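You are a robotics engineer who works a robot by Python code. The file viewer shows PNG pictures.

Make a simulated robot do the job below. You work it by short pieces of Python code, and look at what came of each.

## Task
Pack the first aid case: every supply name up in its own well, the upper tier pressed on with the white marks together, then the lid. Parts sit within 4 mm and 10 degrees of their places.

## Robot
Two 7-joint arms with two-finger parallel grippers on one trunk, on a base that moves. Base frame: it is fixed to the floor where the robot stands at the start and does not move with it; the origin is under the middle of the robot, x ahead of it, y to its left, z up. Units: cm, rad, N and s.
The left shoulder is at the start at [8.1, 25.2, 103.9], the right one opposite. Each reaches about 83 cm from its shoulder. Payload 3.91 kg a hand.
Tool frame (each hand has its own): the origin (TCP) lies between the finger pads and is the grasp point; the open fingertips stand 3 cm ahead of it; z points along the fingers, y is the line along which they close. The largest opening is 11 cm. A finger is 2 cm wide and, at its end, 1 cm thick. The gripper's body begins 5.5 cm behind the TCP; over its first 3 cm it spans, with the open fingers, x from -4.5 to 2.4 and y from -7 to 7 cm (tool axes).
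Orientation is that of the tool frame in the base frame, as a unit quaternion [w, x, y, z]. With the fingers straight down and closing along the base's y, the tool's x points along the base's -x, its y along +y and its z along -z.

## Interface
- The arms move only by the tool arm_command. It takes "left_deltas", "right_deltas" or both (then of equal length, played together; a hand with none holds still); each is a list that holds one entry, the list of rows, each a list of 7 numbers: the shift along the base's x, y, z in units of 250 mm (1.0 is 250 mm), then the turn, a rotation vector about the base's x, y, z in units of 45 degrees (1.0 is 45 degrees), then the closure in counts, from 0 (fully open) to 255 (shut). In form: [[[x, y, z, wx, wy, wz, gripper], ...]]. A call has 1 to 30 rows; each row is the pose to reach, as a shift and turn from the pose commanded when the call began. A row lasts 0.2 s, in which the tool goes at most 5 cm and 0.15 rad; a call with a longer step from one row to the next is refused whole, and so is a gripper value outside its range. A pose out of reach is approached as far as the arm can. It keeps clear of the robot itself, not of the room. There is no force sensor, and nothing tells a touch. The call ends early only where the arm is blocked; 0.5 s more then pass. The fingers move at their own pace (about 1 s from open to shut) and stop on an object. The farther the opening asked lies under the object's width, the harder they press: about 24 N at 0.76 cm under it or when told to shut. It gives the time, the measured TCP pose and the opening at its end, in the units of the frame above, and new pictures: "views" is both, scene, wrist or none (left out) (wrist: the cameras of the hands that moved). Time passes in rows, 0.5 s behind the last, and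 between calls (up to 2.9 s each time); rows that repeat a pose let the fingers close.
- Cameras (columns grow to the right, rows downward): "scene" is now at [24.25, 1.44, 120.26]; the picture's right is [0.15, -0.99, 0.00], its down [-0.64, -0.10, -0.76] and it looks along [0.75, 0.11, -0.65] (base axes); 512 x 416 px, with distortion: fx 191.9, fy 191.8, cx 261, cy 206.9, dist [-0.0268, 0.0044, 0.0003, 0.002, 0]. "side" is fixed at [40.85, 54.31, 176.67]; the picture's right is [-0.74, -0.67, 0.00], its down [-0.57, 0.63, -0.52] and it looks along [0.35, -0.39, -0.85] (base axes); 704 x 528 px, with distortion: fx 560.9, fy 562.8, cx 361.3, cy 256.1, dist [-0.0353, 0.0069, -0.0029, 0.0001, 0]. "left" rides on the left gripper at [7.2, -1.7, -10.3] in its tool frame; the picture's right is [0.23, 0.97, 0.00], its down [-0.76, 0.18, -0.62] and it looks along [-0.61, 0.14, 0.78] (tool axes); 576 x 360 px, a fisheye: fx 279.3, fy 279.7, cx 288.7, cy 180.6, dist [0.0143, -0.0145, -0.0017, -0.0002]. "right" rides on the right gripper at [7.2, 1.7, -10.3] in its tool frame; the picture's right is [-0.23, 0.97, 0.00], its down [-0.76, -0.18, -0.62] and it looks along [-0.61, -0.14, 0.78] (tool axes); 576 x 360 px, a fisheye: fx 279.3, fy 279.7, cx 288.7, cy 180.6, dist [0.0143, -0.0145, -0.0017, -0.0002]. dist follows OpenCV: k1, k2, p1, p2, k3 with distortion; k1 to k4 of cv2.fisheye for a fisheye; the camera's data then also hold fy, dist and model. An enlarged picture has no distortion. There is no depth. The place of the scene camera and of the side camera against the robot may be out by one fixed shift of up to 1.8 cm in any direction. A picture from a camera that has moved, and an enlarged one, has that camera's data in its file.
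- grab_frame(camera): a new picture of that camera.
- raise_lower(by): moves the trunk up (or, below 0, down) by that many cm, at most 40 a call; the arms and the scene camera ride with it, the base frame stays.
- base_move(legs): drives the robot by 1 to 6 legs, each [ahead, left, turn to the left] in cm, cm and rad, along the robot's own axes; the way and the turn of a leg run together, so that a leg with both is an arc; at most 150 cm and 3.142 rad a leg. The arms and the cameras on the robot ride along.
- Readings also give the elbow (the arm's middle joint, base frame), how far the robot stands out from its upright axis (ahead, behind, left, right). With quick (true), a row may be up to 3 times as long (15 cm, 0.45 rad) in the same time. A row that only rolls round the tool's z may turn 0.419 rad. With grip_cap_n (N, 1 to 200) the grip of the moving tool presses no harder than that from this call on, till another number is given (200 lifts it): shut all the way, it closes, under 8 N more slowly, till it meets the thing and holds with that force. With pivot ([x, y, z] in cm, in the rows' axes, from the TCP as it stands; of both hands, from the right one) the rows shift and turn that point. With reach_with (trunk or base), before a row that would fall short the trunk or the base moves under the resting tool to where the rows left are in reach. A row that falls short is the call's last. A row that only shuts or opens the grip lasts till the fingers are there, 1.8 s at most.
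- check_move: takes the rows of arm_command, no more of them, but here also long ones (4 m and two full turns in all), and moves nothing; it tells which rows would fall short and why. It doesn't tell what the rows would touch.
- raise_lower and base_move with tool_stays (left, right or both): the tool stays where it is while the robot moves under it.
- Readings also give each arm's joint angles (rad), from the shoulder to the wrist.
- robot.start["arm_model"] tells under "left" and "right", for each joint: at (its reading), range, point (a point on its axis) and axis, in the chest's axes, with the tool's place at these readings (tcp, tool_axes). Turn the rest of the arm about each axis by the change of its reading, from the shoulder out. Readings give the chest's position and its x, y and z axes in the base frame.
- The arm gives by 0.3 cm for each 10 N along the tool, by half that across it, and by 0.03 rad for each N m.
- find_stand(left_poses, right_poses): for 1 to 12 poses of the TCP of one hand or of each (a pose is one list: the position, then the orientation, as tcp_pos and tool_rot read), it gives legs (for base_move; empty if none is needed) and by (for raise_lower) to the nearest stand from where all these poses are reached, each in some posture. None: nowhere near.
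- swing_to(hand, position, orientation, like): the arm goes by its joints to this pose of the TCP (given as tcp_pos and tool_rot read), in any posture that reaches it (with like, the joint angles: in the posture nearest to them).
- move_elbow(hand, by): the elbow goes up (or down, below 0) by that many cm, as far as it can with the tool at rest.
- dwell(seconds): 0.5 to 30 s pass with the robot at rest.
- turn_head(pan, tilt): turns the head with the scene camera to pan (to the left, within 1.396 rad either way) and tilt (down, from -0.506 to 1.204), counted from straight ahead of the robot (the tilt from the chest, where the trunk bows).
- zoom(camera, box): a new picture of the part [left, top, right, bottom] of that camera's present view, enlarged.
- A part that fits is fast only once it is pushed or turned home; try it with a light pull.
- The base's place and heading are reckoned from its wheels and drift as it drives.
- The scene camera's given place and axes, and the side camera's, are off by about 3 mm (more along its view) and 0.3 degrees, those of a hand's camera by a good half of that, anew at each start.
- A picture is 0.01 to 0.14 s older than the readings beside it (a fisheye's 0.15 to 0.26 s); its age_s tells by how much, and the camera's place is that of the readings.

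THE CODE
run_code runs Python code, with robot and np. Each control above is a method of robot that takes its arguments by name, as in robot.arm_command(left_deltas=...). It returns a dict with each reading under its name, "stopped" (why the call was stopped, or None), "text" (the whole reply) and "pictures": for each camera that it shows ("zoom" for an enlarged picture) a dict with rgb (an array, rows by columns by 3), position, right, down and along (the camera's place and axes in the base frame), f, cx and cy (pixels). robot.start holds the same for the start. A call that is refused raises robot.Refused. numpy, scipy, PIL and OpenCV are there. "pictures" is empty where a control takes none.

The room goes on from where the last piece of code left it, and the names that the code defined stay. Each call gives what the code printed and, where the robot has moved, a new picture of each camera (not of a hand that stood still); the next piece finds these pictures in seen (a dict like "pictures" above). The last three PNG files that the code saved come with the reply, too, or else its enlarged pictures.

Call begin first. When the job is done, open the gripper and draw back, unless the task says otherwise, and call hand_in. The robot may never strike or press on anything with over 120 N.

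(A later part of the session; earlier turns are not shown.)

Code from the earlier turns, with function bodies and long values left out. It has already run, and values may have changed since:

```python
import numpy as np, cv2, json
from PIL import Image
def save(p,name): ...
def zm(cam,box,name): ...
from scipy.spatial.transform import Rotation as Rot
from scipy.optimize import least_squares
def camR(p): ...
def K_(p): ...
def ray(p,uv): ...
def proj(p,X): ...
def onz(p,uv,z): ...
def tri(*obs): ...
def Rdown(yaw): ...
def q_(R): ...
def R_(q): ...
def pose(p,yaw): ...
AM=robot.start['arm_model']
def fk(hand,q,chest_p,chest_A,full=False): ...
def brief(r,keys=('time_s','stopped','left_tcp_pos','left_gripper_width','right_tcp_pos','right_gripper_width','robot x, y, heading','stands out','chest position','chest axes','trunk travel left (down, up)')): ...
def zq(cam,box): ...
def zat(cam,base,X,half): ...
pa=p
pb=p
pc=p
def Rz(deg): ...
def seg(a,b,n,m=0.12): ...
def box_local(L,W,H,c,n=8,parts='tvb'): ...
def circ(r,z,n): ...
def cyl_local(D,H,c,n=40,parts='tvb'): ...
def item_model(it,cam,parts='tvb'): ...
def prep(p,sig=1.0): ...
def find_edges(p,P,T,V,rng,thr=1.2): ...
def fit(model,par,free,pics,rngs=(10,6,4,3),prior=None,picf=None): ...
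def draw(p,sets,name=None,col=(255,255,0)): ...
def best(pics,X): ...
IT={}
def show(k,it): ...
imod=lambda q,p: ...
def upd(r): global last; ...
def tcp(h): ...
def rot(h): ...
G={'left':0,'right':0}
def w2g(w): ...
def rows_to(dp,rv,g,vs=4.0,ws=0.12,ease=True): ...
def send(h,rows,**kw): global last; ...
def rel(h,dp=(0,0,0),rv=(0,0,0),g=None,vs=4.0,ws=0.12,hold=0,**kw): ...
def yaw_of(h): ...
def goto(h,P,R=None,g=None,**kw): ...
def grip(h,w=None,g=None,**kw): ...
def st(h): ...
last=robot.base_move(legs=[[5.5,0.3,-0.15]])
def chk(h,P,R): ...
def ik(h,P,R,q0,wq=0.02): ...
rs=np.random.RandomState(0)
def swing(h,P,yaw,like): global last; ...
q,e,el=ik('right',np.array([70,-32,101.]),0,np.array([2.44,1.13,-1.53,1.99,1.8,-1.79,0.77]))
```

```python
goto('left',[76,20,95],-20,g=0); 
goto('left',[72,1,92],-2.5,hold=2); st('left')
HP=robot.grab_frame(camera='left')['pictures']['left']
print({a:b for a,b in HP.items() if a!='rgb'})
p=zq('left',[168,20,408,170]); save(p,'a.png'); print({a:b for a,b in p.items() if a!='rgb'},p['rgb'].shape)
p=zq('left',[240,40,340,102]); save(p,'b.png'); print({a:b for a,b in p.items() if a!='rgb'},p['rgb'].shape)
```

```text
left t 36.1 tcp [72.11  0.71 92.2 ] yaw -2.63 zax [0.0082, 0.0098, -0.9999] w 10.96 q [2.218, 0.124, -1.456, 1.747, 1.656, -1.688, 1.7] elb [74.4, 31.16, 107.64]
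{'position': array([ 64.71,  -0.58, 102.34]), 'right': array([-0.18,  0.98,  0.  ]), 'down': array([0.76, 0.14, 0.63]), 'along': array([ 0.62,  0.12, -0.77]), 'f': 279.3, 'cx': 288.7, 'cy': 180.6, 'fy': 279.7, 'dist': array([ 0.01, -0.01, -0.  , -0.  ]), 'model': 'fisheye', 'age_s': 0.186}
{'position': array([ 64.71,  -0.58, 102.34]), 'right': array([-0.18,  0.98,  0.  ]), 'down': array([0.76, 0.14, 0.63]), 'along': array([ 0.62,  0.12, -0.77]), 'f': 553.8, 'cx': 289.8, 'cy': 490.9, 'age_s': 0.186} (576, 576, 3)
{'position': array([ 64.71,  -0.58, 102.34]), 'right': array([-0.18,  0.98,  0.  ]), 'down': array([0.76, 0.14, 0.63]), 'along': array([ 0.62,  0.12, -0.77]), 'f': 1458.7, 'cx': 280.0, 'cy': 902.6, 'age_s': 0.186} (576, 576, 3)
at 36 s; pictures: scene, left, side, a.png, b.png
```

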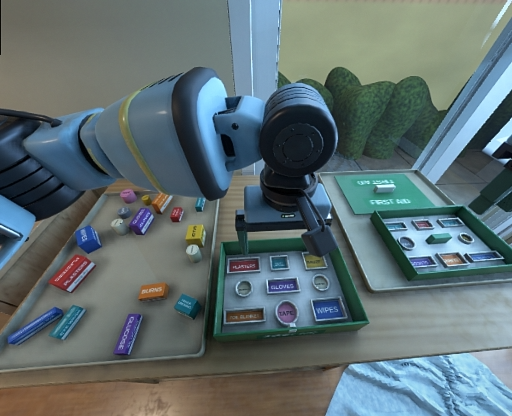

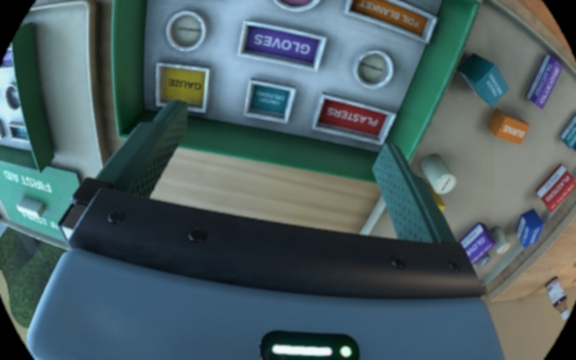

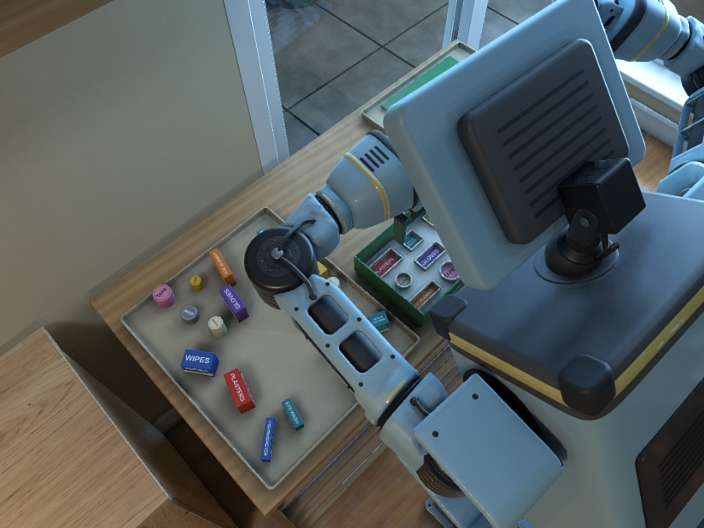

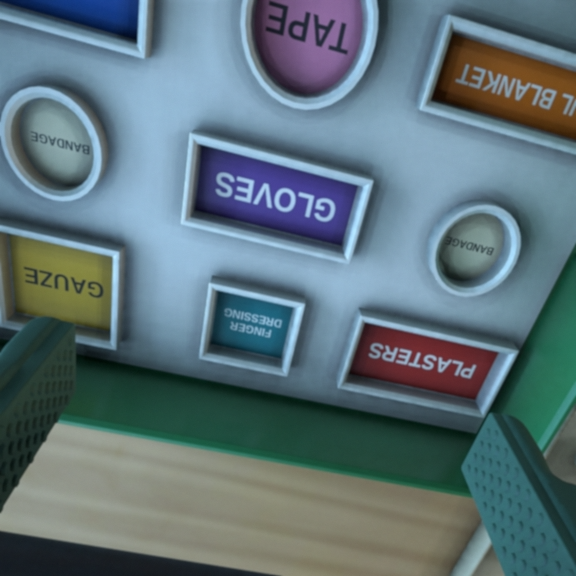

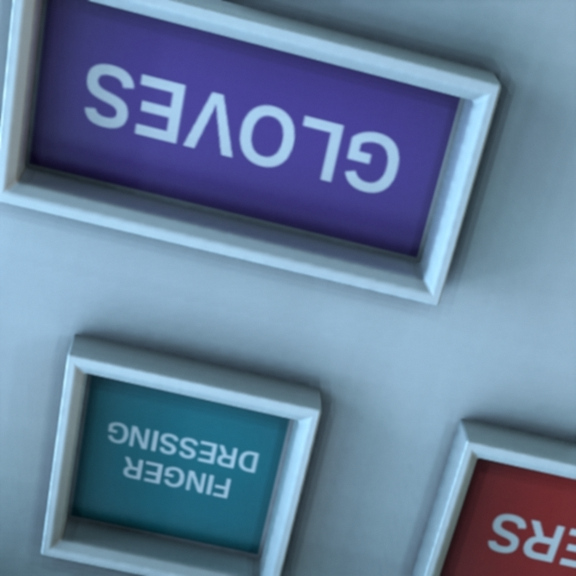

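```python
def hand_pic(h,box):
    p=zq(h,box); p['tcp']=tcp(h); p['hand']=h; p['q']=last[h+'_tool_rot']; return p
CALL=[]
for P,y in [((72,1,92),-2.5),((68,-4,94),-2.5),((68,6,90),-2.5),((72,4,93),35),((70,0,92),-45),((70,-2,93),-92.5),((74,3,90),-92.5),((68,-6,90),-92.5),((72,-4,95),-130),((72,0,97),-60)]:
    r=goto('left',P,y,hold=3)
    if r['stopped']: break
    st('left'); CALL.append(hand_pic('left',[160,0,420,150]))
Image.fromarray(np.vstack([np.hstack([cv2.resize(p['rgb'],(288,288)) for p in CALL[i:i+5]]) for i in (0,5)])).save('a.png')
```

```text
left t 37.0 tcp [72.16  0.97 92.1 ] yaw -2.75 zax [-0.0001, -0.004, -1.0] w 10.96 q [2.211, 0.136, -1.454, 1.761, 1.658, -1.681, 1.702] elb [74.58, 31.38, 107.44]
left t 38.1 tcp [67.73 -4.11 93.87] yaw -2.29 zax [-0.0021, -0.004, -1.0] w 10.96 q [2.246, -0.033, -1.436, 1.689, 1.689, -1.686, 1.815] elb [73.33, 26.03, 109.1]
left t 39.5 tcp [68.1   6.31 89.9 ] yaw -2.86 zax [0.0, 0.002, -1.0] w 10.96 q [2.155, 0.283, -1.48, 2.042, 1.628, -1.651, 1.831] elb [74.58, 36.32, 106.26]
left t 41.7 tcp [72.12  4.09 93.  ] yaw 35.17 zax [0.0006, -0.0019, -1.0] w 10.96 q [2.246, 0.227, -1.457, 1.847, 1.702, -1.672, 2.363] elb [74.57, 34.49, 108.51]
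left t 44.7 tcp [70.09 -0.06 92.13] yaw -44.92 zax [-0.0037, 0.0015, -1.0] w 10.96 q [2.183, 0.096, -1.426, 1.784, 1.642, -1.709, 1.028] elb [74.36, 30.27, 106.82]
left t 46.8 tcp [69.81 -2.06 93.03] yaw -92.43 zax [0.0028, -0.0029, -1.0] w 10.96 q [2.176, 0.033, -1.41, 1.719, 1.627, -1.723, 0.199] elb [74.02, 28.12, 107.28]
left t 47.9 tcp [74.32  2.93 89.94] yaw -92.27 zax [0.0028, -0.0029, -1.0] w 10.96 q [2.114, 0.197, -1.44, 1.766, 1.566, -1.696, 0.073] elb [74.88, 33.73, 105.01]
left t 49.3 tcp [67.4  -5.86 89.95] yaw -92.75 zax [-0.0056, 0.003, -1.0] w 10.96 q [2.157, -0.086, -1.457, 1.655, 1.595, -1.682, 0.239] elb [73.18, 24.45, 105.41]
left t 51.1 tcp [72.35 -3.93 95.01] yaw -130.05 zax [0.0008, -0.0018, -1.0] w 10.96 q [2.22, -0.026, -1.379, 1.56, 1.644, -1.761, -0.555] elb [73.84, 26.17, 107.92]
left t 54.0 tcp [72.01 -0.08 97.16] yaw -60.00 zax [0.0045, -0.0003, -1.0] w 10.96 q [2.309, 0.099, -1.433, 1.693, 1.754, -1.702, 0.686] elb [73.87, 30.29, 111.5]
at 54 s; pictures: scene, left, side, a.png
```

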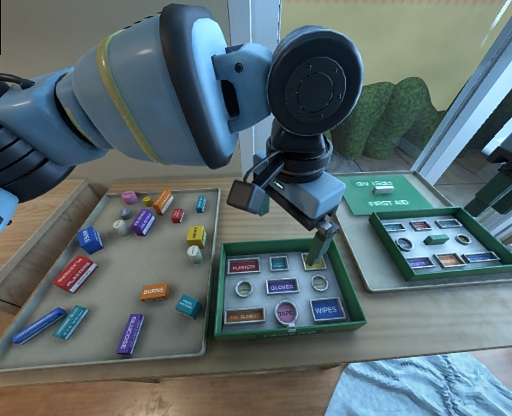

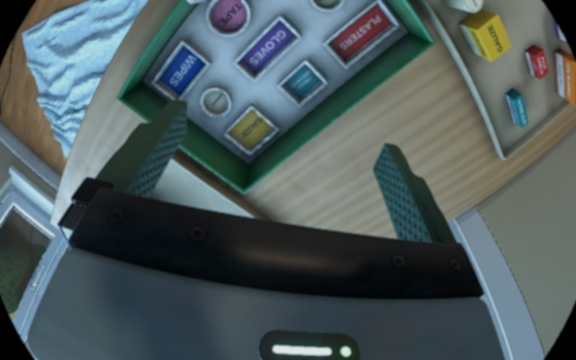

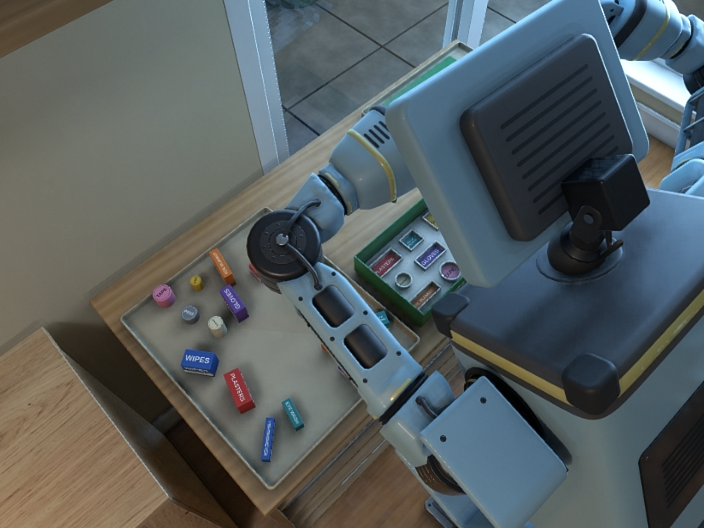

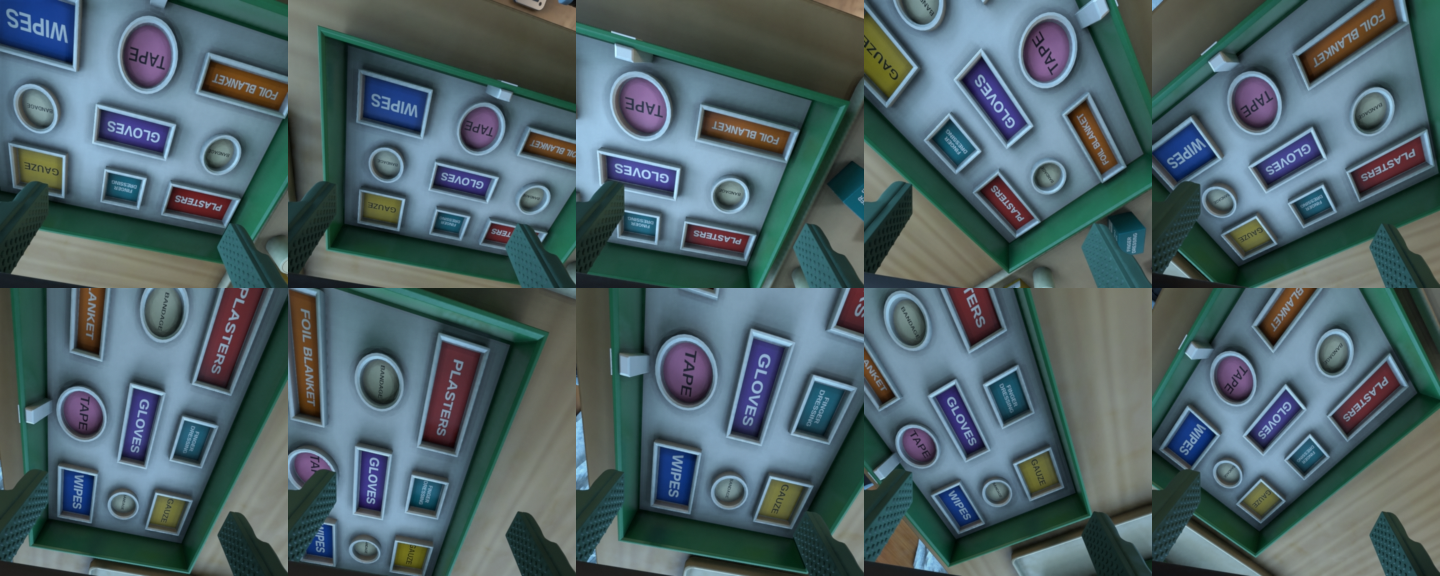

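```python
CAL={'left':np.zeros(6),'right':np.zeros(6)}
def corr(p,c=None):
    c=CAL[p['hand']] if c is None else c
    M=camR(p); q=dict(p); q['position']=p['position']+M.T@c[:3]; M2=Rot.from_rotvec(c[3:]).as_matrix()@M
    q['right'],q['down'],q['along']=M2; return q
def ortho(p,z,x0,x1,y0,y1,s=40):
    xs=x1-np.arange(int((x1-x0)*s))/s; ys=y1-np.arange(int((y1-y0)*s))/s
    X,Y=np.meshgrid(xs,ys,indexing='ij'); P=np.c_[X.ravel(),Y.ravel(),np.full(X.size,z)]
    if p.get('dist') is None:
        c=(P-p['position'])@camR(p).T; uv=np.c_[p['f']*c[:,0]/c[:,2]+p['cx'],p['f']*c[:,1]/c[:,2]+p['cy']]; uv[c[:,2]<1]=-10
    else: uv=proj(p,P)
    uv=uv.reshape(*X.shape,2).astype(np.float32)
    return cv2.remap(p['rgb'],uv[...,0],uv[...,1],cv2.INTER_CUBIC)
def tracks(pics,z,box,s=40,win=20,srch=28,thr=0.88):
    x0,x1,y0,y1=box; O=[ortho(corr(p),z,*box,s) for p in pics]; g=[cv2.cvtColor(o,cv2.COLOR_RGB2GRAY).astype(np.float32) for o in O]
    g=[cv2.GaussianBlur(a,(0,0),1.5)-cv2.GaussianBlur(a,(0,0),6) for a in g]; ok=[cv2.erode((o.sum(2)>0).astype(np.uint8),np.ones((2*win+9,2*win+9),np.uint8)) for o in O]
    TR=[]; used=np.ones_like(ok[0])
    for i in range(len(pics)):
        m=ok[i]*used; b=win+srch+2; m[:b]=0;m[-b:]=0;m[:,:b]=0;m[:,-b:]=0
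        cs=cv2.goodFeaturesToTrack(g[i],60,0.15,25,mask=m,blockSize=21)
        if cs is None: continue
        for u,v in cs.reshape(-1,2).astype(int):
            t=g[i][v-win:v+win+1,u-win:u+win+1]; tr=[]
            for j in range(len(pics)):
                R=cv2.matchTemplate(g[j][v-win-srch:v+win+srch+1,u-win-srch:u+win+srch+1],t,cv2.TM_CCOEFF_NORMED)
                _,mx,_,(a,b2)=cv2.minMaxLoc(R)
                if mx>thr and 0<a<2*srch and 0<b2<2*srch and ok[j][v+b2-srch,u+a-srch]:
                    da=0.5*(R[b2,a-1]-R[b2,a+1])/(R[b2,a-1]-2*mx+R[b2,a+1]-1e-9); db=0.5*(R[b2-1,a]-R[b2+1,a])/(R[b2-1,a]-2*mx+R[b2+1,a]-1e-9)
                    X=[x1-(v+b2+db-srch)/s,y1-(u+a+da-srch)/s,z]; tr.append((j,proj(corr(pics[j]),X)[0]))
            if len(tr)>=4: TR.append(tr); cv2.circle(used,(int(u),int(v)),25,0,-1)
    return TR,O
def ba(pics,TR,c0,sp=0.03,sr=0.001):
    n=len(pics); ti=np.array([k for k,t in enumerate(TR) for _ in t]); ji=np.array([j for t in TR for j,_ in t]); uv=np.array([u for t in TR for _,u in t])
    dc=np.array([np.r_[(u[0]-pics[j]['cx'])/pics[j]['f'],(u[1]-pics[j]['cy'])/pics[j]['f'],1] for j,u in zip(ji,uv)]); dc/=np.linalg.norm(dc,axis=1)[:,None]
    def geo(x):
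        ps=[corr(p,x[:6]+x[6+6*j:12+6*j]) for j,p in enumerate(pics)]; Ms=np.array([[p['right'],p['down'],p['along']] for p in ps]); O=np.array([p['position'] for p in ps])[ji]
        d=np.einsum('ni,nij->nj',dc,Ms[ji]); M=np.eye(3)-d[:,:,None]*d[:,None,:]
        A=np.zeros((len(TR),3,3));b=np.zeros((len(TR),3)); np.add.at(A,ti,M); np.add.at(b,ti,np.einsum('nij,nj->ni',M,O))
        X=np.linalg.solve(A,b[...,None])[...,0]; return X,np.einsum('nij,nj->ni',M,X[ti]-O)
    w=np.tile(np.r_[[sp]*3,[sr]*3],n)
    f=lambda x:np.r_[(lambda e:e/np.sqrt(1+(e/2)**2)**.5)(geo(x)[1].ravel()/0.015),x[6:]/w,x[:6]/np.r_[[.2]*3,[.004]*3]]
    s=least_squares(f,np.r_[c0,np.zeros(6*n)],x_scale=np.tile(np.r_[[.1]*3,[.002]*3],n+1)); X,e=geo(s.x)
    sd=np.sqrt(np.diag(np.linalg.inv(s.jac.T@s.jac)))[:6]
    return s.x[:6],s.x[6:].reshape(n,6),X,e,sd
TR,O=tracks(CALL,79.1,(59,83,-15,17)); print(len(TR),sum(map(len,TR)))
c,d,X,e,sd=ba(CALL,TR,np.zeros(6)); print(np.round(c,4).tolist(),np.round(sd,4).tolist()); print(np.c_[d[:,:3],d[:,3:]*1000]); print('res',np.median(np.linalg.norm(e,axis=1)),'z',np.percentile(X[:,2],[10,25,50,75,90]))
Image.fromarray(np.median(np.array(O[:1]),0).astype(np.uint8)).save('a.png')
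```

```text
78 618
[0.2077, -0.0678, -0.0581, 0.0007, 0.0022, -0.0024] [0.0246, 0.1261, 0.1571, 0.0008, 0.0016, 0.0018]
[[ 0.01  0.03 -0.03  0.41 -0.32  0.13]
 [ 0.04 -0.04  0.06 -0.72 -1.11 -0.13]
 [-0.04 -0.01 -0.05 -0.7   0.7  -0.  ]
 [ 0.01  0.07 -0.09  0.14  0.61 -0.57]
 [ 0.02 -0.01  0.01  0.34 -0.55  1.14]
 [-0.05  0.04 -0.02  0.67  1.24 -0.59]
 [ 0.01 -0.05  0.08 -0.32  0.08  0.18]
 [ 0.01 -0.06  0.05 -0.95 -0.47  0.95]
 [ 0.    0.05 -0.15  0.32  0.9   0.09]
 [-0.01 -0.02  0.14  0.85 -0.95 -1.34]]
res 0.003823222178235483 z [78.41 78.42 78.42 79.33 79.36]
at 54 s; pictures: a.png
```

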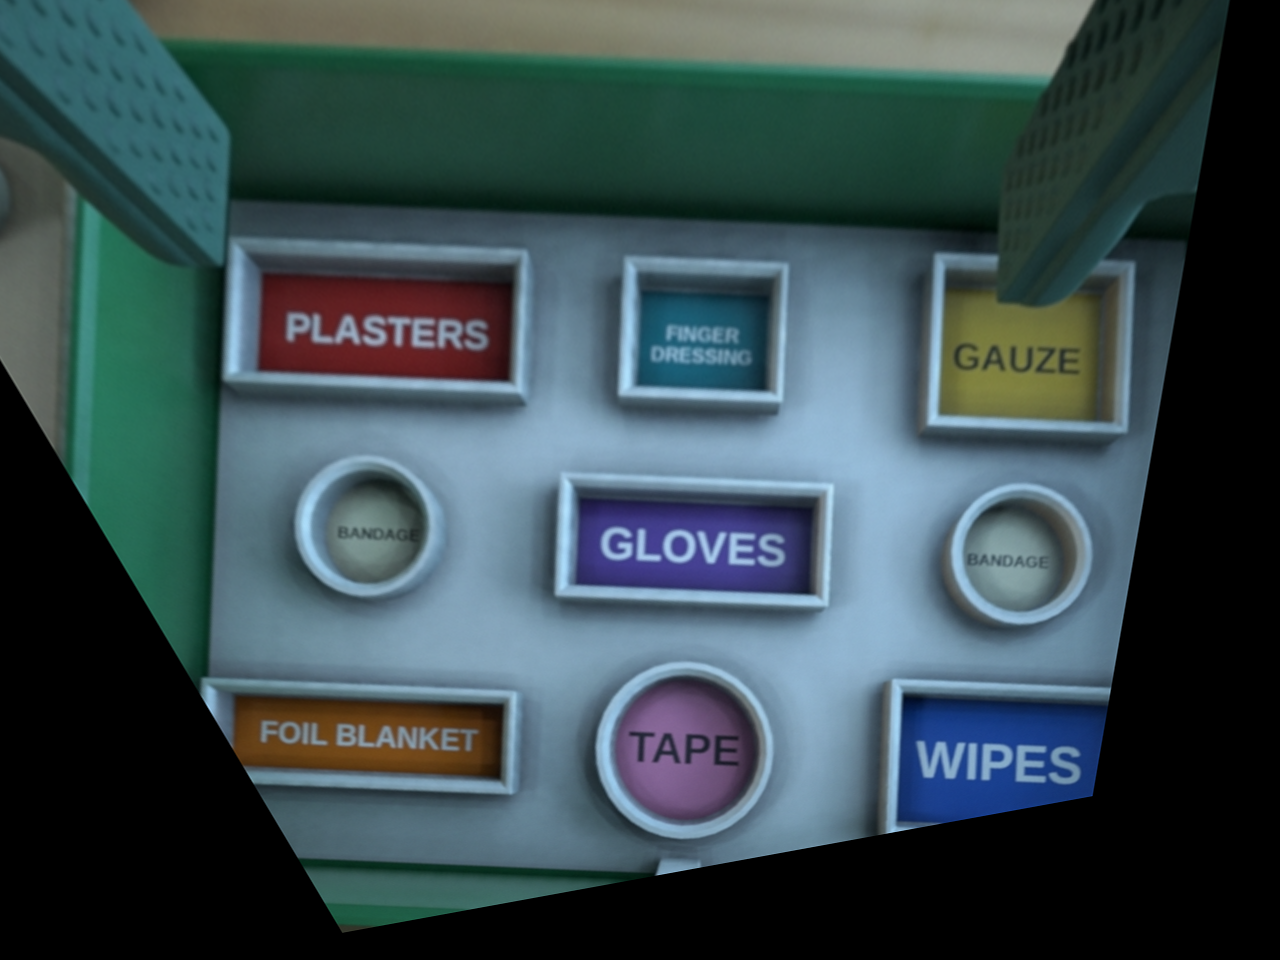

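```python
CAL['left']=c
for P,y,tl in [((76,0,93),-2.5,(0,-22,0)),((69,0,94),-2.5,(0,14,0)),((72,-3,94),-2.5,(-22,0,0)),((72,5,94),-20,(22,0,0)),((73,-2,94),-92.5,(-22,0,0)),((74,0,94),-92.5,(0,-22,0))]:
    R=Rot.from_rotvec(np.radians(tl))*Rdown(y)
    t=chk('left',P,R)
    if not t.startswith('every'): print(t); continue
    r=goto('left',P,R,hold=4)
    if r['stopped']: break
    st('left'); CALL.append(hand_pic('left',[160,0,420,150]))
goto('left',(74,6,96),-30,hold=1)
TR,O=tracks(CALL,78.42,(59,83,-15,17)); print(len(TR),sum(map(len,TR)))
c,d,X,e,sd=ba(CALL,TR,c,sp=0.05); print(np.round(c,4).tolist(),np.round(sd,4).tolist()); print(np.c_[d[:,:3],d[:,3:]*1000]); print('res',np.median(np.linalg.norm(e,axis=1)),'z',np.percentile(X[:,2],[10,25,50,75,90]))
```

```text
left t 56.7 tcp [76.03  0.01 92.86] yaw -2.30 zax [0.3711, -0.002, -0.9286] w 10.96 q [2.335, 0.105, -1.604, 1.824, 1.384, -1.606, 1.787] elb [73.96, 30.56, 111.91]
left t 58.8 tcp [69.03 -0.15 94.04] yaw -2.48 zax [-0.2403, 0.0014, -0.9707] w 10.96 q [2.194, 0.099, -1.422, 1.669, 1.881, -1.688, 1.682] elb [74.1, 30.62, 107.99]
left t 60.5 tcp [72.02 -2.97 94.08] yaw -2.82 zax [-0.0069, -0.3768, -0.9263] w 10.96 q [2.129, 0.223, -1.379, 1.859, 1.55, -1.372, 1.707] elb [74.61, 34.48, 105.96]
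left t 62.8 tcp [71.84  4.97 94.08] yaw -21.15 zax [0.0068, 0.3699, -0.9291] w 10.96 q [2.431, 0.045, -1.696, 1.669, 1.897, -1.812, 1.358] elb [72.97, 28.6, 114.73]
left t 66.3 tcp [73.17 -1.84 93.99] yaw -92.09 zax [0.005, -0.3737, -0.9275] w 10.96 q [2.234, 0.269, -1.484, 1.857, 1.63, -1.271, 0.106] elb [74.45, 35.75, 108.51]
left t 68.2 tcp [73.95 -0.15 93.72] yaw -92.80 zax [0.3683, 0.0043, -0.9297] w 10.96 q [2.442, 0.084, -1.663, 1.866, 1.48, -1.545, 0.281] elb [72.77, 29.84, 115.01]
101 1072
[0.1795, -0.0617, -0.0163, 0.001, 0.0006, 0.0005] [0.023, 0.0444, 0.052, 0.0006, 0.001, 0.0012]
[[ 0.03  0.02 -0.04  0.31 -0.45  0.16]
 [ 0.07 -0.05  0.09 -0.22 -1.1  -0.27]
 [-0.07 -0.03 -0.07 -0.68  0.43 -0.01]
 [ 0.04  0.06 -0.1  -0.77  0.84 -0.24]
 [ 0.02 -0.01  0.02  0.26 -0.53  1.2 ]
 [-0.06  0.04 -0.01  0.57  0.42 -0.92]
 [-0.01 -0.06  0.09  0.33  0.53  0.51]
 [ 0.05 -0.08  0.03 -0.36 -0.49  0.75]
 [-0.01  0.03 -0.15  0.24  0.64 -0.22]
 [ 0.   -0.04  0.18  0.34 -0.83 -1.33]
 [ 0.01  0.01 -0.04 -0.16 -0.41  1.01]
 [-0.02  0.09  0.06  1.01 -0.61  1.02]
 [-0.08 -0.01  0.05 -0.14  0.36  0.54]
 [ 0.05 -0.   -0.07  0.38  0.43 -1.81]
 [-0.04 -0.08  0.01 -0.76  0.81 -0.24]
 [ 0.01  0.09 -0.04 -0.3  -0.01 -0.11]]
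res 0.004130372854991366 z [78.52 78.53 78.94 79.44 79.48]
at 71 s; pictures: scene, left, side, 192_zoom.png, 195_zoom.png, 198_zoom.png
```

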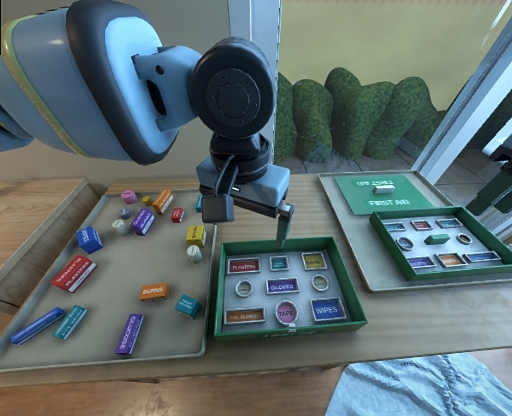

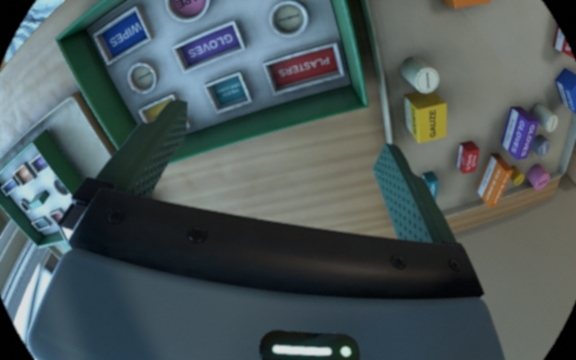

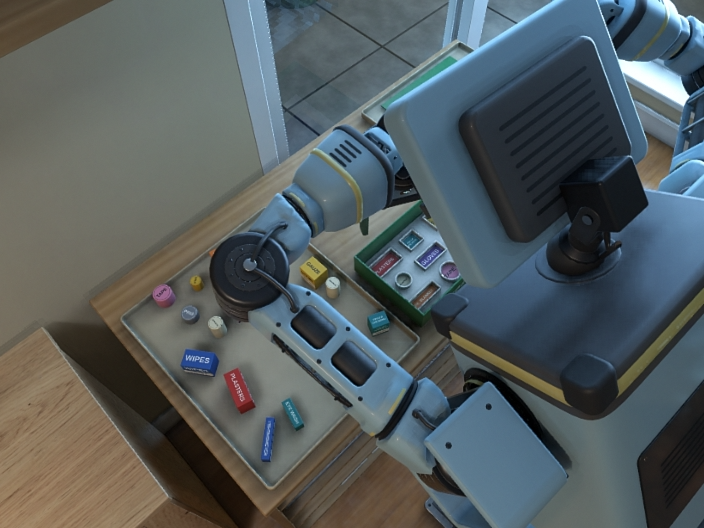

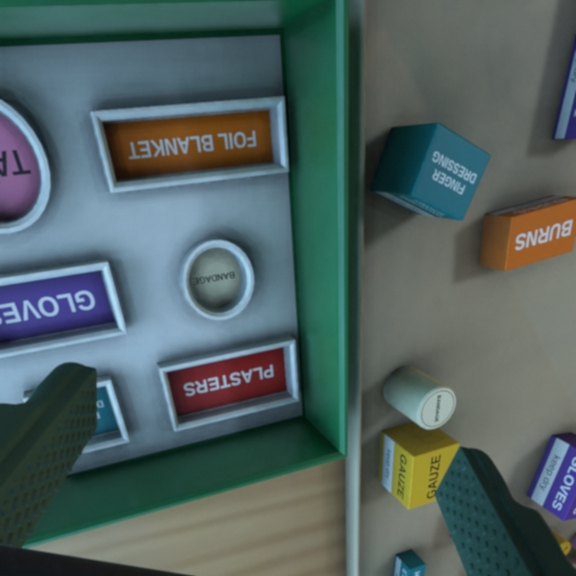

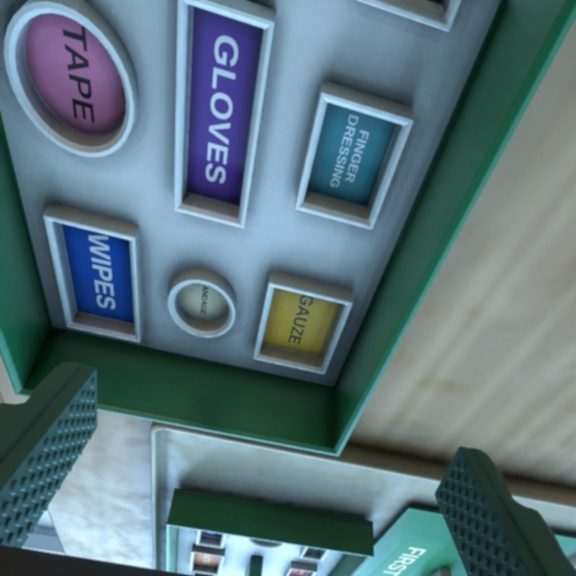

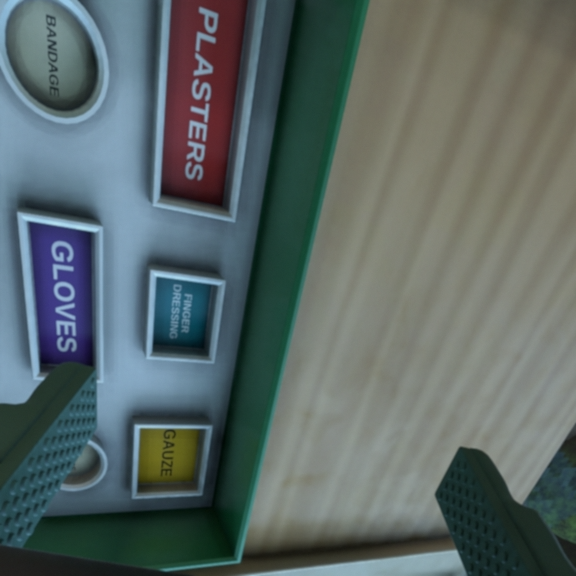

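```python
CAL['left']=c
LP=[corr(p,c+d[j]) for j,p in enumerate(CALL)]
def med_ortho(pics,z,box,s=40):
    O=np.array([ortho(p,z,*box,s) for p in pics]).astype(np.float32); O[O.sum(-1)==0]=np.nan
    import warnings
    with warnings.catch_warnings():
        warnings.simplefilter('ignore'); return np.nan_to_num(np.nanmedian(O,0)).astype(np.uint8)
Image.fromarray(med_ortho(LP,79.5,(60,82,-13,16))).save('a.png')
Image.fromarray(med_ortho(LP,83.3,(60,82,-13,16))).save('b.png')
```

```text
at 71 s; pictures: a.png, b.png
```

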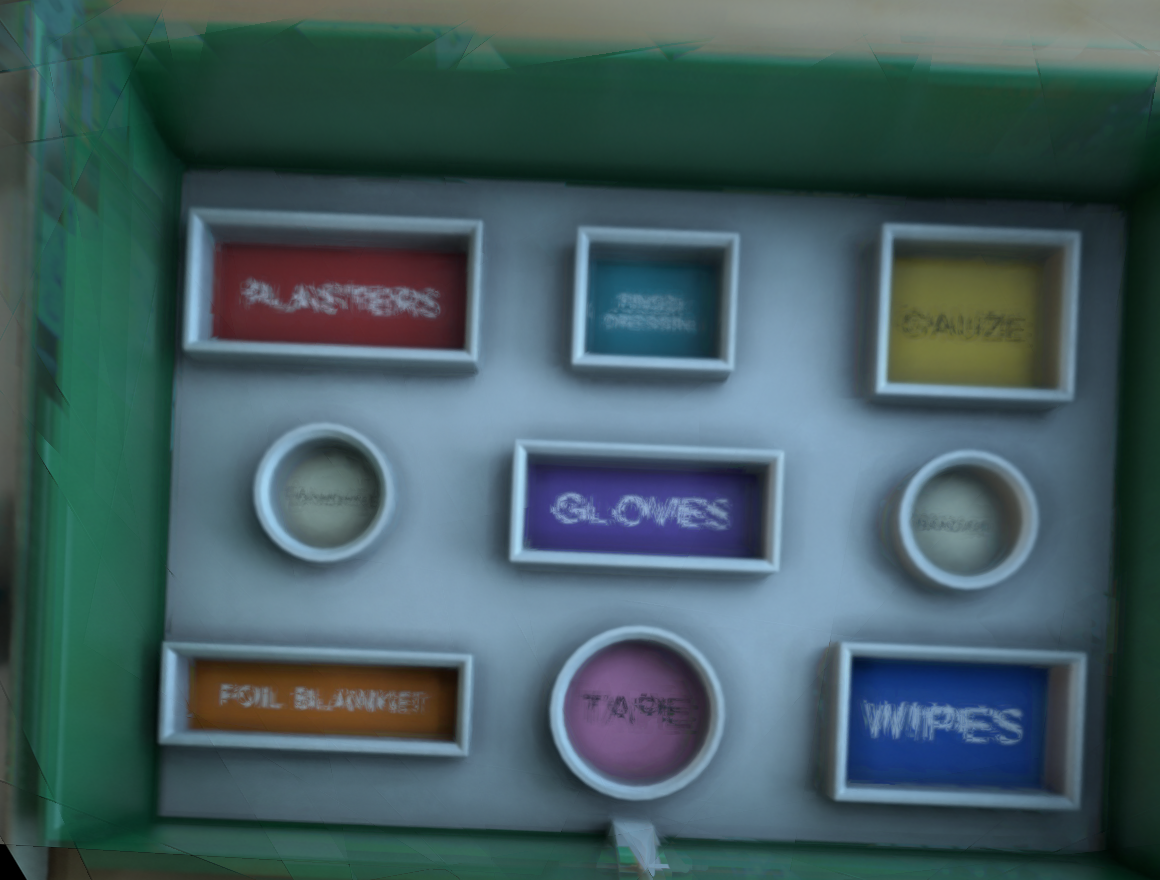

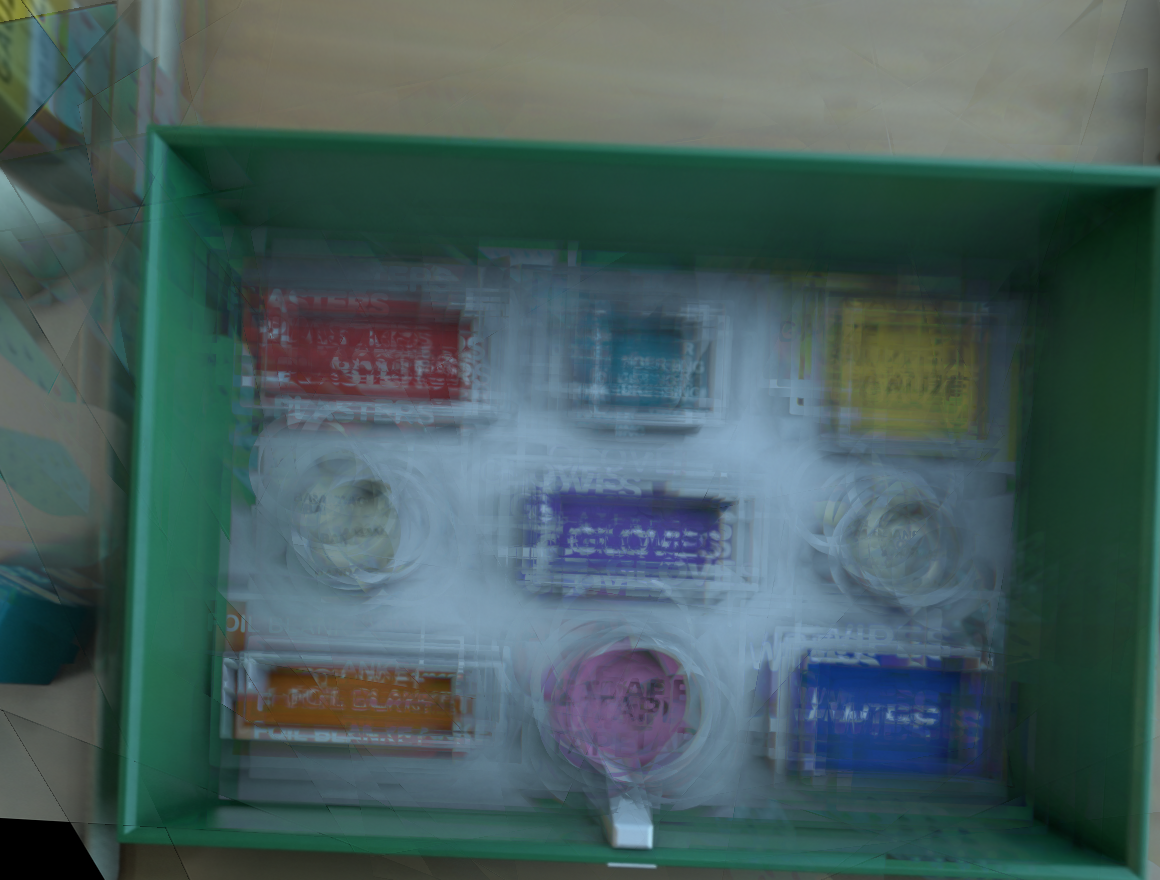

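```python
def rect(cx,cy,dx,dy,z,n=8):
    cs=[(cx+dx/2,cy+dy/2,z),(cx-dx/2,cy+dy/2,z),(cx-dx/2,cy-dy/2,z),(cx+dx/2,cy-dy/2,z)]
    a=[seg(cs[i],cs[(i+1)%4],n) for i in range(4)]; return np.vstack([b[0] for b in a]),np.vstack([b[1] for b in a])
LOW=dict(x=69.33,y=-0.17,z=78.52,yaw=-2.4,gx=5.15,gy=8.05,rim=0.97,A=17.95,B=25.9,Hw=4.8)
LW={'plasters':(1,1,3.6,7.4),'finger':(1,0,3.45,4.05),'gauze':(1,-1,4.25,5.0),'band1':(0,1,3.5,None),'gloves':(0,0,3.05,6.75),'band2':(0,-1,3.5,None),'foil':(-1,1,2.55,7.7),'tape':(-1,0,4.35,None),'wipes':(-1,-1,3.95,6.15)}
for k,(i,j,a,b) in LW.items():
    LOW[k+'_a']=a
    if b: LOW[k+'_b']=b
def tier_local(q,WL,skip=(),wall=True,only=None):
    P=[];T=[];K=[]
    for k,(i,j,a,b) in WL.items():
        if k in skip or (only is not None and k not in only): continue
        cx,cy=i*q['gx'],j*q['gy']
        if b: p,t=rect(cx,cy,q[k+'_a'],q[k+'_b'],q['rim'])
        else: p,t=circ(q[k+'_a']/2,q['rim'],28); p=p+[cx,cy,0]
        P.append(p);T.append(t)
    if wall: p,t=rect(0,0,q['A'],q['B'],q['Hw'],24); P.append(p);T.append(t)
    return np.vstack(P),np.vstack(T)
def frame(q):
    return Rz(q['yaw'])@Rot.from_rotvec(np.radians([q.get('rx',0),q.get('ry',0),0])).as_matrix(),np.array([q['x'],q['y'],q['z']])
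def tier_model(q,p,WL,**kw):
    P,T=tier_local(q,WL,**kw); R,o=frame(q); c=R.T@(p['position']-o)
    s=(q['Hw']-P[:,2])/(c[2]-P[:,2]); I=P+(c-P)*s[:,None]
    V=((abs(I[:,0])<q['A']/2)&(abs(I[:,1])<q['B']/2))|(P[:,2]>=q['Hw']-1e-6)
    return P@R.T+o,T@R.T,V
lmod=lambda q,p:tier_model(q,p,LW)
LOW=fit(lmod,LOW,[k for k in LOW if k!='z' and k[0]!='_'],LP,rngs=(4,3,2)); show('low',LOW)
Image.fromarray(np.hstack([draw(LP[j],[lmod(LOW,LP[j])]) for j in (1,5)])).save('a.png')
```

```text
low       x 69.37 y -0.16 z 78.52 yaw -2.45 gx 5.19 gy 8.08 rim 0.96 A 17.91 B 25.77 Hw 4.83 plasters_a 3.56 plasters_b 7.38 finger_a 3.46 finger_b 4.07 gauze_a 4.28 gauze_b 4.96 band1_a 3.47 gloves_a 3.06 gloves_b 6.76 band2_a 3.47 foil_a 2.56 foil_b 7.79 tape_a 4.36 wipes_a 3.97 wipes_b 6.16 _n 4008.00 _in 0.97 _med 0.18
at 71 s; pictures: a.png
```

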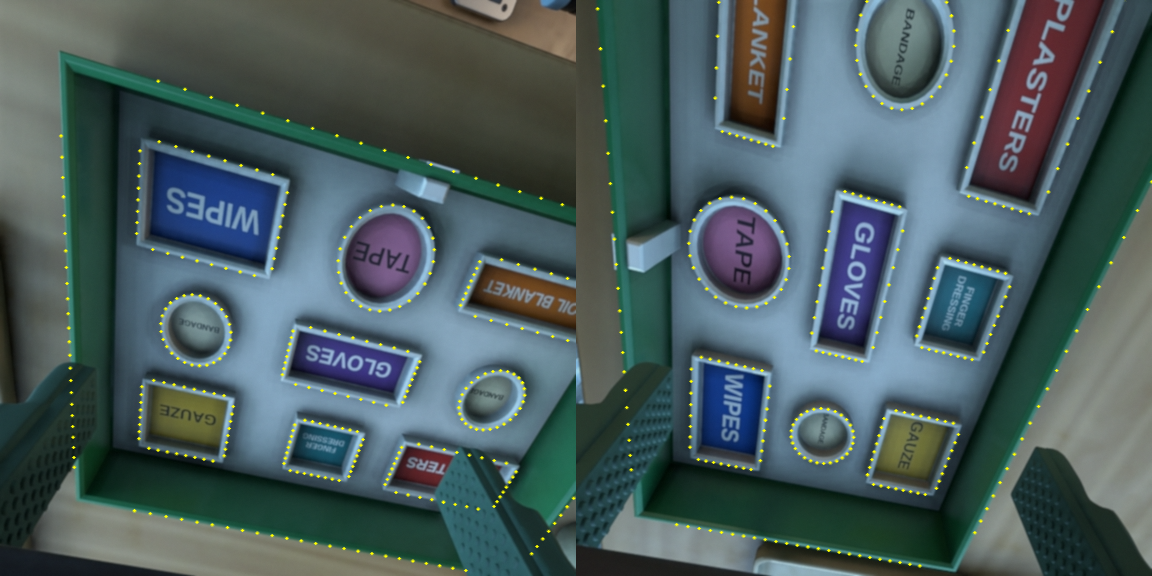

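```python
LOW0=dict(LOW,x=70.42,y=0.65,z=79.1,yaw=-2.55)
pp=[pa,pb,pc]; LOW0=fit(lmod,LOW0,['x','y','z','yaw'],pp,rngs=(5,3,2)); print({k:round(LOW0[k],2) for k in('x','y','z','yaw','_in','_med')})
def w2c(P): return Rz(LOW['yaw']-LOW0['yaw'])@(np.array(P,float)-frame(LOW0)[1])+frame(LOW)[1]
IT0={k:dict(v) for k,v in IT.items()}
for k,it in IT.items():
    it['x'],it['y'],it['z']=w2c([IT0[k]['x'],IT0[k]['y'],79.0]); it['yaw']=IT0[k]['yaw']+LOW['yaw']-LOW0['yaw']
    if it['kind']=='cyl': it['W']=it['L']
for k,(i,j,a,b) in LW.items():
    IT[k]['W']=LOW[k+'_a']-0.8; IT[k]['L']=LOW[k+'_b']-0.8 if b else LOW[k+'_a']-0.8
YW={'left':yaw_of('left'),'right':yaw_of('right')}
def yawu(h):
    y=yaw_of(h); YW[h]=y+360*round((YW[h]-y)/360); return YW[h]
def move(h,P,yaw=None,g=None,vs=4.0,ws=0.14,hold=1,check=True,**kw):
    y0=yawu(h); yaw=y0 if yaw is None else yaw; P0=tcp(h); R0=rot(h); dp=np.array(P,float)-P0; g=G[h] if g is None else g
    tl=(Rdown(y0)*R0.inv()).as_rotvec(); dy=np.radians(yaw-y0)
    if abs(dy)>2.9:
        r=move(h,P0+dp/2,(y0+yaw)/2,g,vs,ws,0,check,**kw)
        return r if r['stopped'] else move(h,P,yaw,g,vs,ws,hold,check,**kw)
    n=max(1,int(np.ceil(max(np.linalg.norm(dp)/vs,(abs(dy)+np.linalg.norm(tl))/ws))))
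    rows=[list(map(float,np.r_[dp*s/25,(Rot.from_rotvec([0,0,dy*s])*Rot.from_rotvec(tl*s)).as_rotvec()/(np.pi/4),g])) for s in np.arange(1,n+1)/n]
    if check and n>1:
        t=robot.check_move(**{h+'_deltas':[rows]})['text']
        if not t.startswith('every'): raise RuntimeError(t)
    r=send(h,rows+[rows[-1]]*min(hold,30-n),**kw); YW[h]=yaw; yawu(h)
    if r['stopped']: raise RuntimeError(r['stopped'])
    return r
NOM={}
for h in('left','right'):
    p=robot.grab_frame(camera=h)['pictures'][h]; Rt=rot(h).as_matrix(); NOM[h]=(Rt.T@(p['position']-tcp(h)),camR(p)@Rt,{k:p[k] for k in('f','fy','cx','cy','dist','model')}); print(NOM[h][0])
def fish(h):
    Rt=rot(h).as_matrix(); t,M,k=NOM[h]; M=M@Rt.T; return dict(k,position=tcp(h)+Rt@t,right=M[0],down=M[1],along=M[2])
def look(h,X,m=12):
    uv=proj(fish(h),X); lo=np.maximum(uv.min(0)-m,0); hi=np.minimum(uv.max(0)+m,[576,360])
    p=corr(hand_pic(h,[lo[0],lo[1],hi[0],hi[1]])); p['Rt']=rot(h).as_matrix(); p['w']=last[h+'_gripper_width']; return p
def hit_box(o,P,lo,hi):
    d=P-o; d=np.where(abs(d)<1e-9,1e-9,d); a=(np.array(lo)-o)/d; b=(np.array(hi)-o)/d
    t0=np.minimum(a,b).max(1); t1=np.maximum(a,b).min(1); return (t0<t1)&(t0<0.995)&(t1>0)
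def fing_occ(p,P,m=0.08):
    if 'Rt' not in p: return np.zeros(len(P),bool)
    o=p['Rt'].T@(p['position']-p['tcp']); Q=(P-p['tcp'])@p['Rt']; w=p['w']/2-m; occ=hit_box(o,Q,(-4.5,-7,-9),(2.4,7,-5.3))
    for s in(1,-1):
        for z0,z1,t in((0.4,3+m,1.1),(-5.5,0.7,1.55)):
            ys=sorted((s*w,s*(w+t+2*m))); occ|=hit_box(o,Q,(-1.05-m,ys[0],z0),(1.05+m,ys[1],z1))
    return occ
def item_occ(it,p,P,m=0.08):
    R,o=frame(it); c=R.T@(p['position']-o); Q=(P-o)@R
    return hit_box(c,Q,(-it['L']/2-m,-it['W']/2-m,-m),(it['L']/2+m,it['W']/2+m,it['H']+m))
def imod2(q,p,others=(),parts='tvb'):
    R,o=frame(q); c=R.T@(p['position']-o)
    P,T,V=box_local(q['L'],q['W'],q['H'],c,n=14,parts=parts) if q['kind']=='box' else cyl_local(q['L'],q['H'],c,n=60,parts=parts)
    P=P@R.T+o; V=V&~fing_occ(p,P)
    for it in others: V=V&~item_occ(it,p,P)
    return P,T@R.T,V
def corners(it,m=0):
    R,o=frame(it); return np.array([[a*(it['L']/2+m),b*(it['W']/2+m),z] for a in(1,-1) for b in(1,-1) for z in(0,it['H'])])@R.T+o
def near(k,r=9): return [v for j,v in IT.items() if j!=k and np.hypot(v['x']-IT[k]['x'],v['y']-IT[k]['y'])<r]
def see_item(h,k,free=('x','y','z','yaw'),rngs=(24,14,8,4,3),name=None,m=1.2,prior=None):
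    it=IT[k]; p=look(h,corners(it,m)); oth=near(k); md=lambda q,pp:imod2(q,pp,oth)
    fr=[f for f in free if not(f=='yaw' and it['kind']=='cyl')]
    q=fit(md,it,fr,[p],rngs=rngs,prior=prior); 
    if name: draw(p,[md(q,p)],name)
    return q,p
it=IT['finger']; move('left',[it['x'],it['y'],92],it['yaw']-90,g=w2g(it['L']+2.0)); move('left',[it['x'],it['y'],88.5],it['yaw']-90,hold=2); st('left')
show('before',it); q,p=see_item('left','finger',name='a.png'); show('finger',q)
```

```text
{'x': 70.33, 'y': 0.81, 'z': 79.25, 'yaw': -2.57, '_in': 0.9, '_med': 0.44}
[  7.29  -1.61 -10.29]
[  7.23   1.52 -10.23]
left t 72.7 tcp [67.04 18.66 88.22] yaw -26.93 zax [0.0, 0.0, -1.0] w 5.34 q [2.297, 0.684, -1.672, 2.358, 1.655, -1.484, 1.311] elb [70.6, 49.26, 109.69]
before    x 66.94 y 18.71 z 78.27 yaw 63.11 L 3.27 W 2.66 H 3.30 _n 143.00 _in 0.95 _med 0.24
finger    x 67.09 y 18.64 z 78.78 yaw 62.79 L 3.27 W 2.66 H 3.30 _n 98.00 _in 0.83 _med 0.43
at 73 s; pictures: scene, left, side, a.png
```

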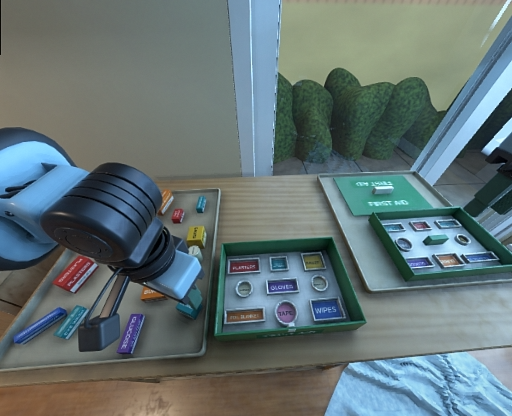

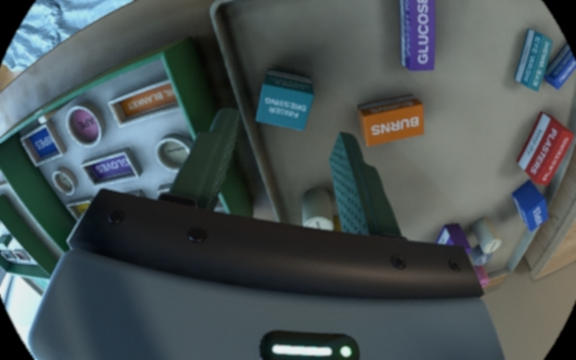

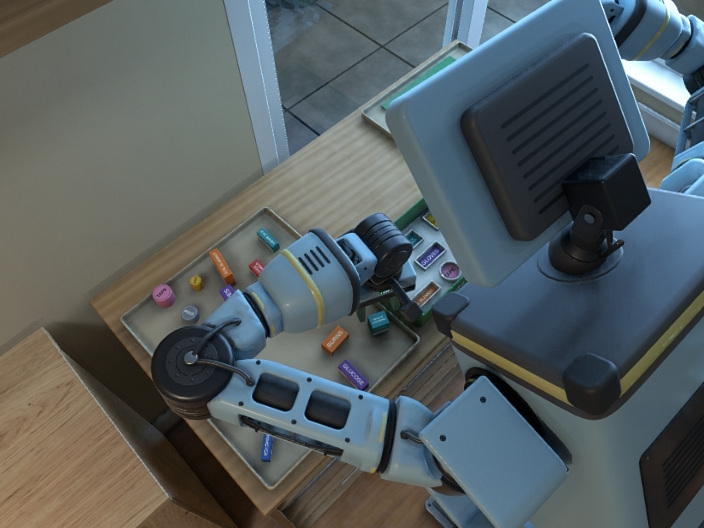

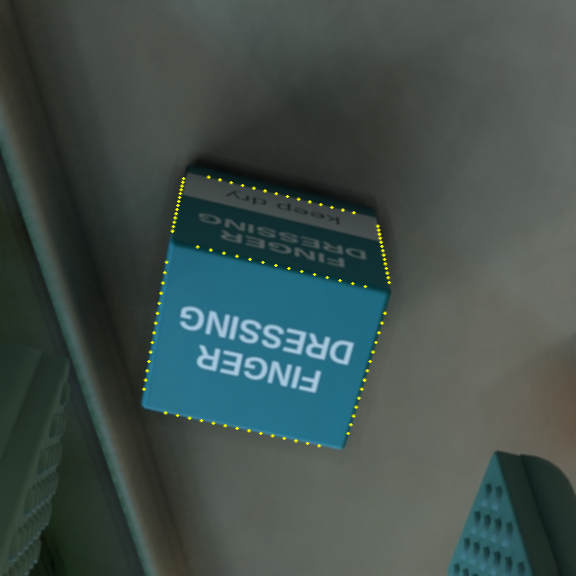

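```python
q2=fit(imod2,dict(q,z=78.3,H=3.78),['x','y','z','yaw','H'],[p],rngs=(6,4,3)); show('finger',q2); IT['finger']=q2
draw(p,[imod2(q2,p)],'a.png')
VW={k:[] for k in IT}
for P,y in [((70,28,91),-20),((72,43,91),-10),((84,40,91),-30),((94,38,91),-5),((90,24,91),-40),((78,30,91),-100),((92,33,91),-100)]:
    move('left',P,y,g=0,hold=3); F=fish('left')
    for k,it in IT.items():
        uv=proj(F,corners(it)); 
        if (uv[:,1].min()>3) and uv[:,1].max()<190 and uv[:,0].min()>40 and uv[:,0].max()<536 and np.linalg.norm(frame(it)[1]-F['position'])<30: VW[k].append(look('left',corners(it,1.0)))
print({k:len(v) for k,v in VW.items()})
NEW={}
for k,it in IT.items():
    if len(VW[k])<2: continue
    oth=near(k); md=lambda q,pp:imod2(q,pp,oth); top=IT0[k]['z']+IT0[k]['H']-0.7
    q=dict(it,z=78.3,H=top-78.3); fr=['x','y']+(['yaw'] if it['kind']=='box' else [])
    q=fit(lambda q,pp:imod2(q,pp,oth,'tv'),q,fr+['H'],VW[k],rngs=(20,12,8,5))
    q=fit(md,q,fr+['z','H'],VW[k],rngs=(6,4,3)); NEW[k]=q; show(k,q)
```

```text
finger    x 67.10 y 18.63 z 78.30 yaw 62.60 L 3.27 W 2.66 H 3.77 _n 98.00 _in 0.87 _med 0.50
{'eye2': 0, 'foil': 3, 'face': 4, 'gloves': 2, 'gauze': 1, 'finger': 1, 'burns': 3, 'glucose': 1, 'wipes': 1, 'plasters': 1, 'eye1': 1, 'thermo': 1, 'tape': 1, 'balm': 3, 'pins': 2, 'band2': 1, 'band1': 0}
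foil      x 97.58 y 30.47 z 78.43 yaw -15.12 L 6.99 W 1.76 H 4.11 _n 300.00 _in 0.69 _med 0.83
face      x 92.33 y 25.73 z 78.38 yaw -5.03 L 3.75 W 2.09 H 2.12 _n 358.00 _in 0.75 _med 0.97
gloves    x 89.91 y 34.20 z 78.03 yaw -10.90 L 5.96 W 2.26 H 4.27 _n 183.00 _in 0.80 _med 0.41
burns     x 70.72 y 26.45 z 78.23 yaw -87.61 L 4.75 W 2.65 H 2.12 _n 342.00 _in 0.70 _med 0.85
balm      x 99.09 y 35.93 z 78.45 yaw 0.12 L 2.18 W 2.18 H 2.36 _n 301.00 _in 0.60 _med 1.08
pins      x 94.84 y 40.99 z 78.36 yaw 0.12 L 2.93 W 2.93 H 1.90 _n 196.00 _in 0.66 _med 1.01
at 84 s; pictures: scene, left, side, a.png
```

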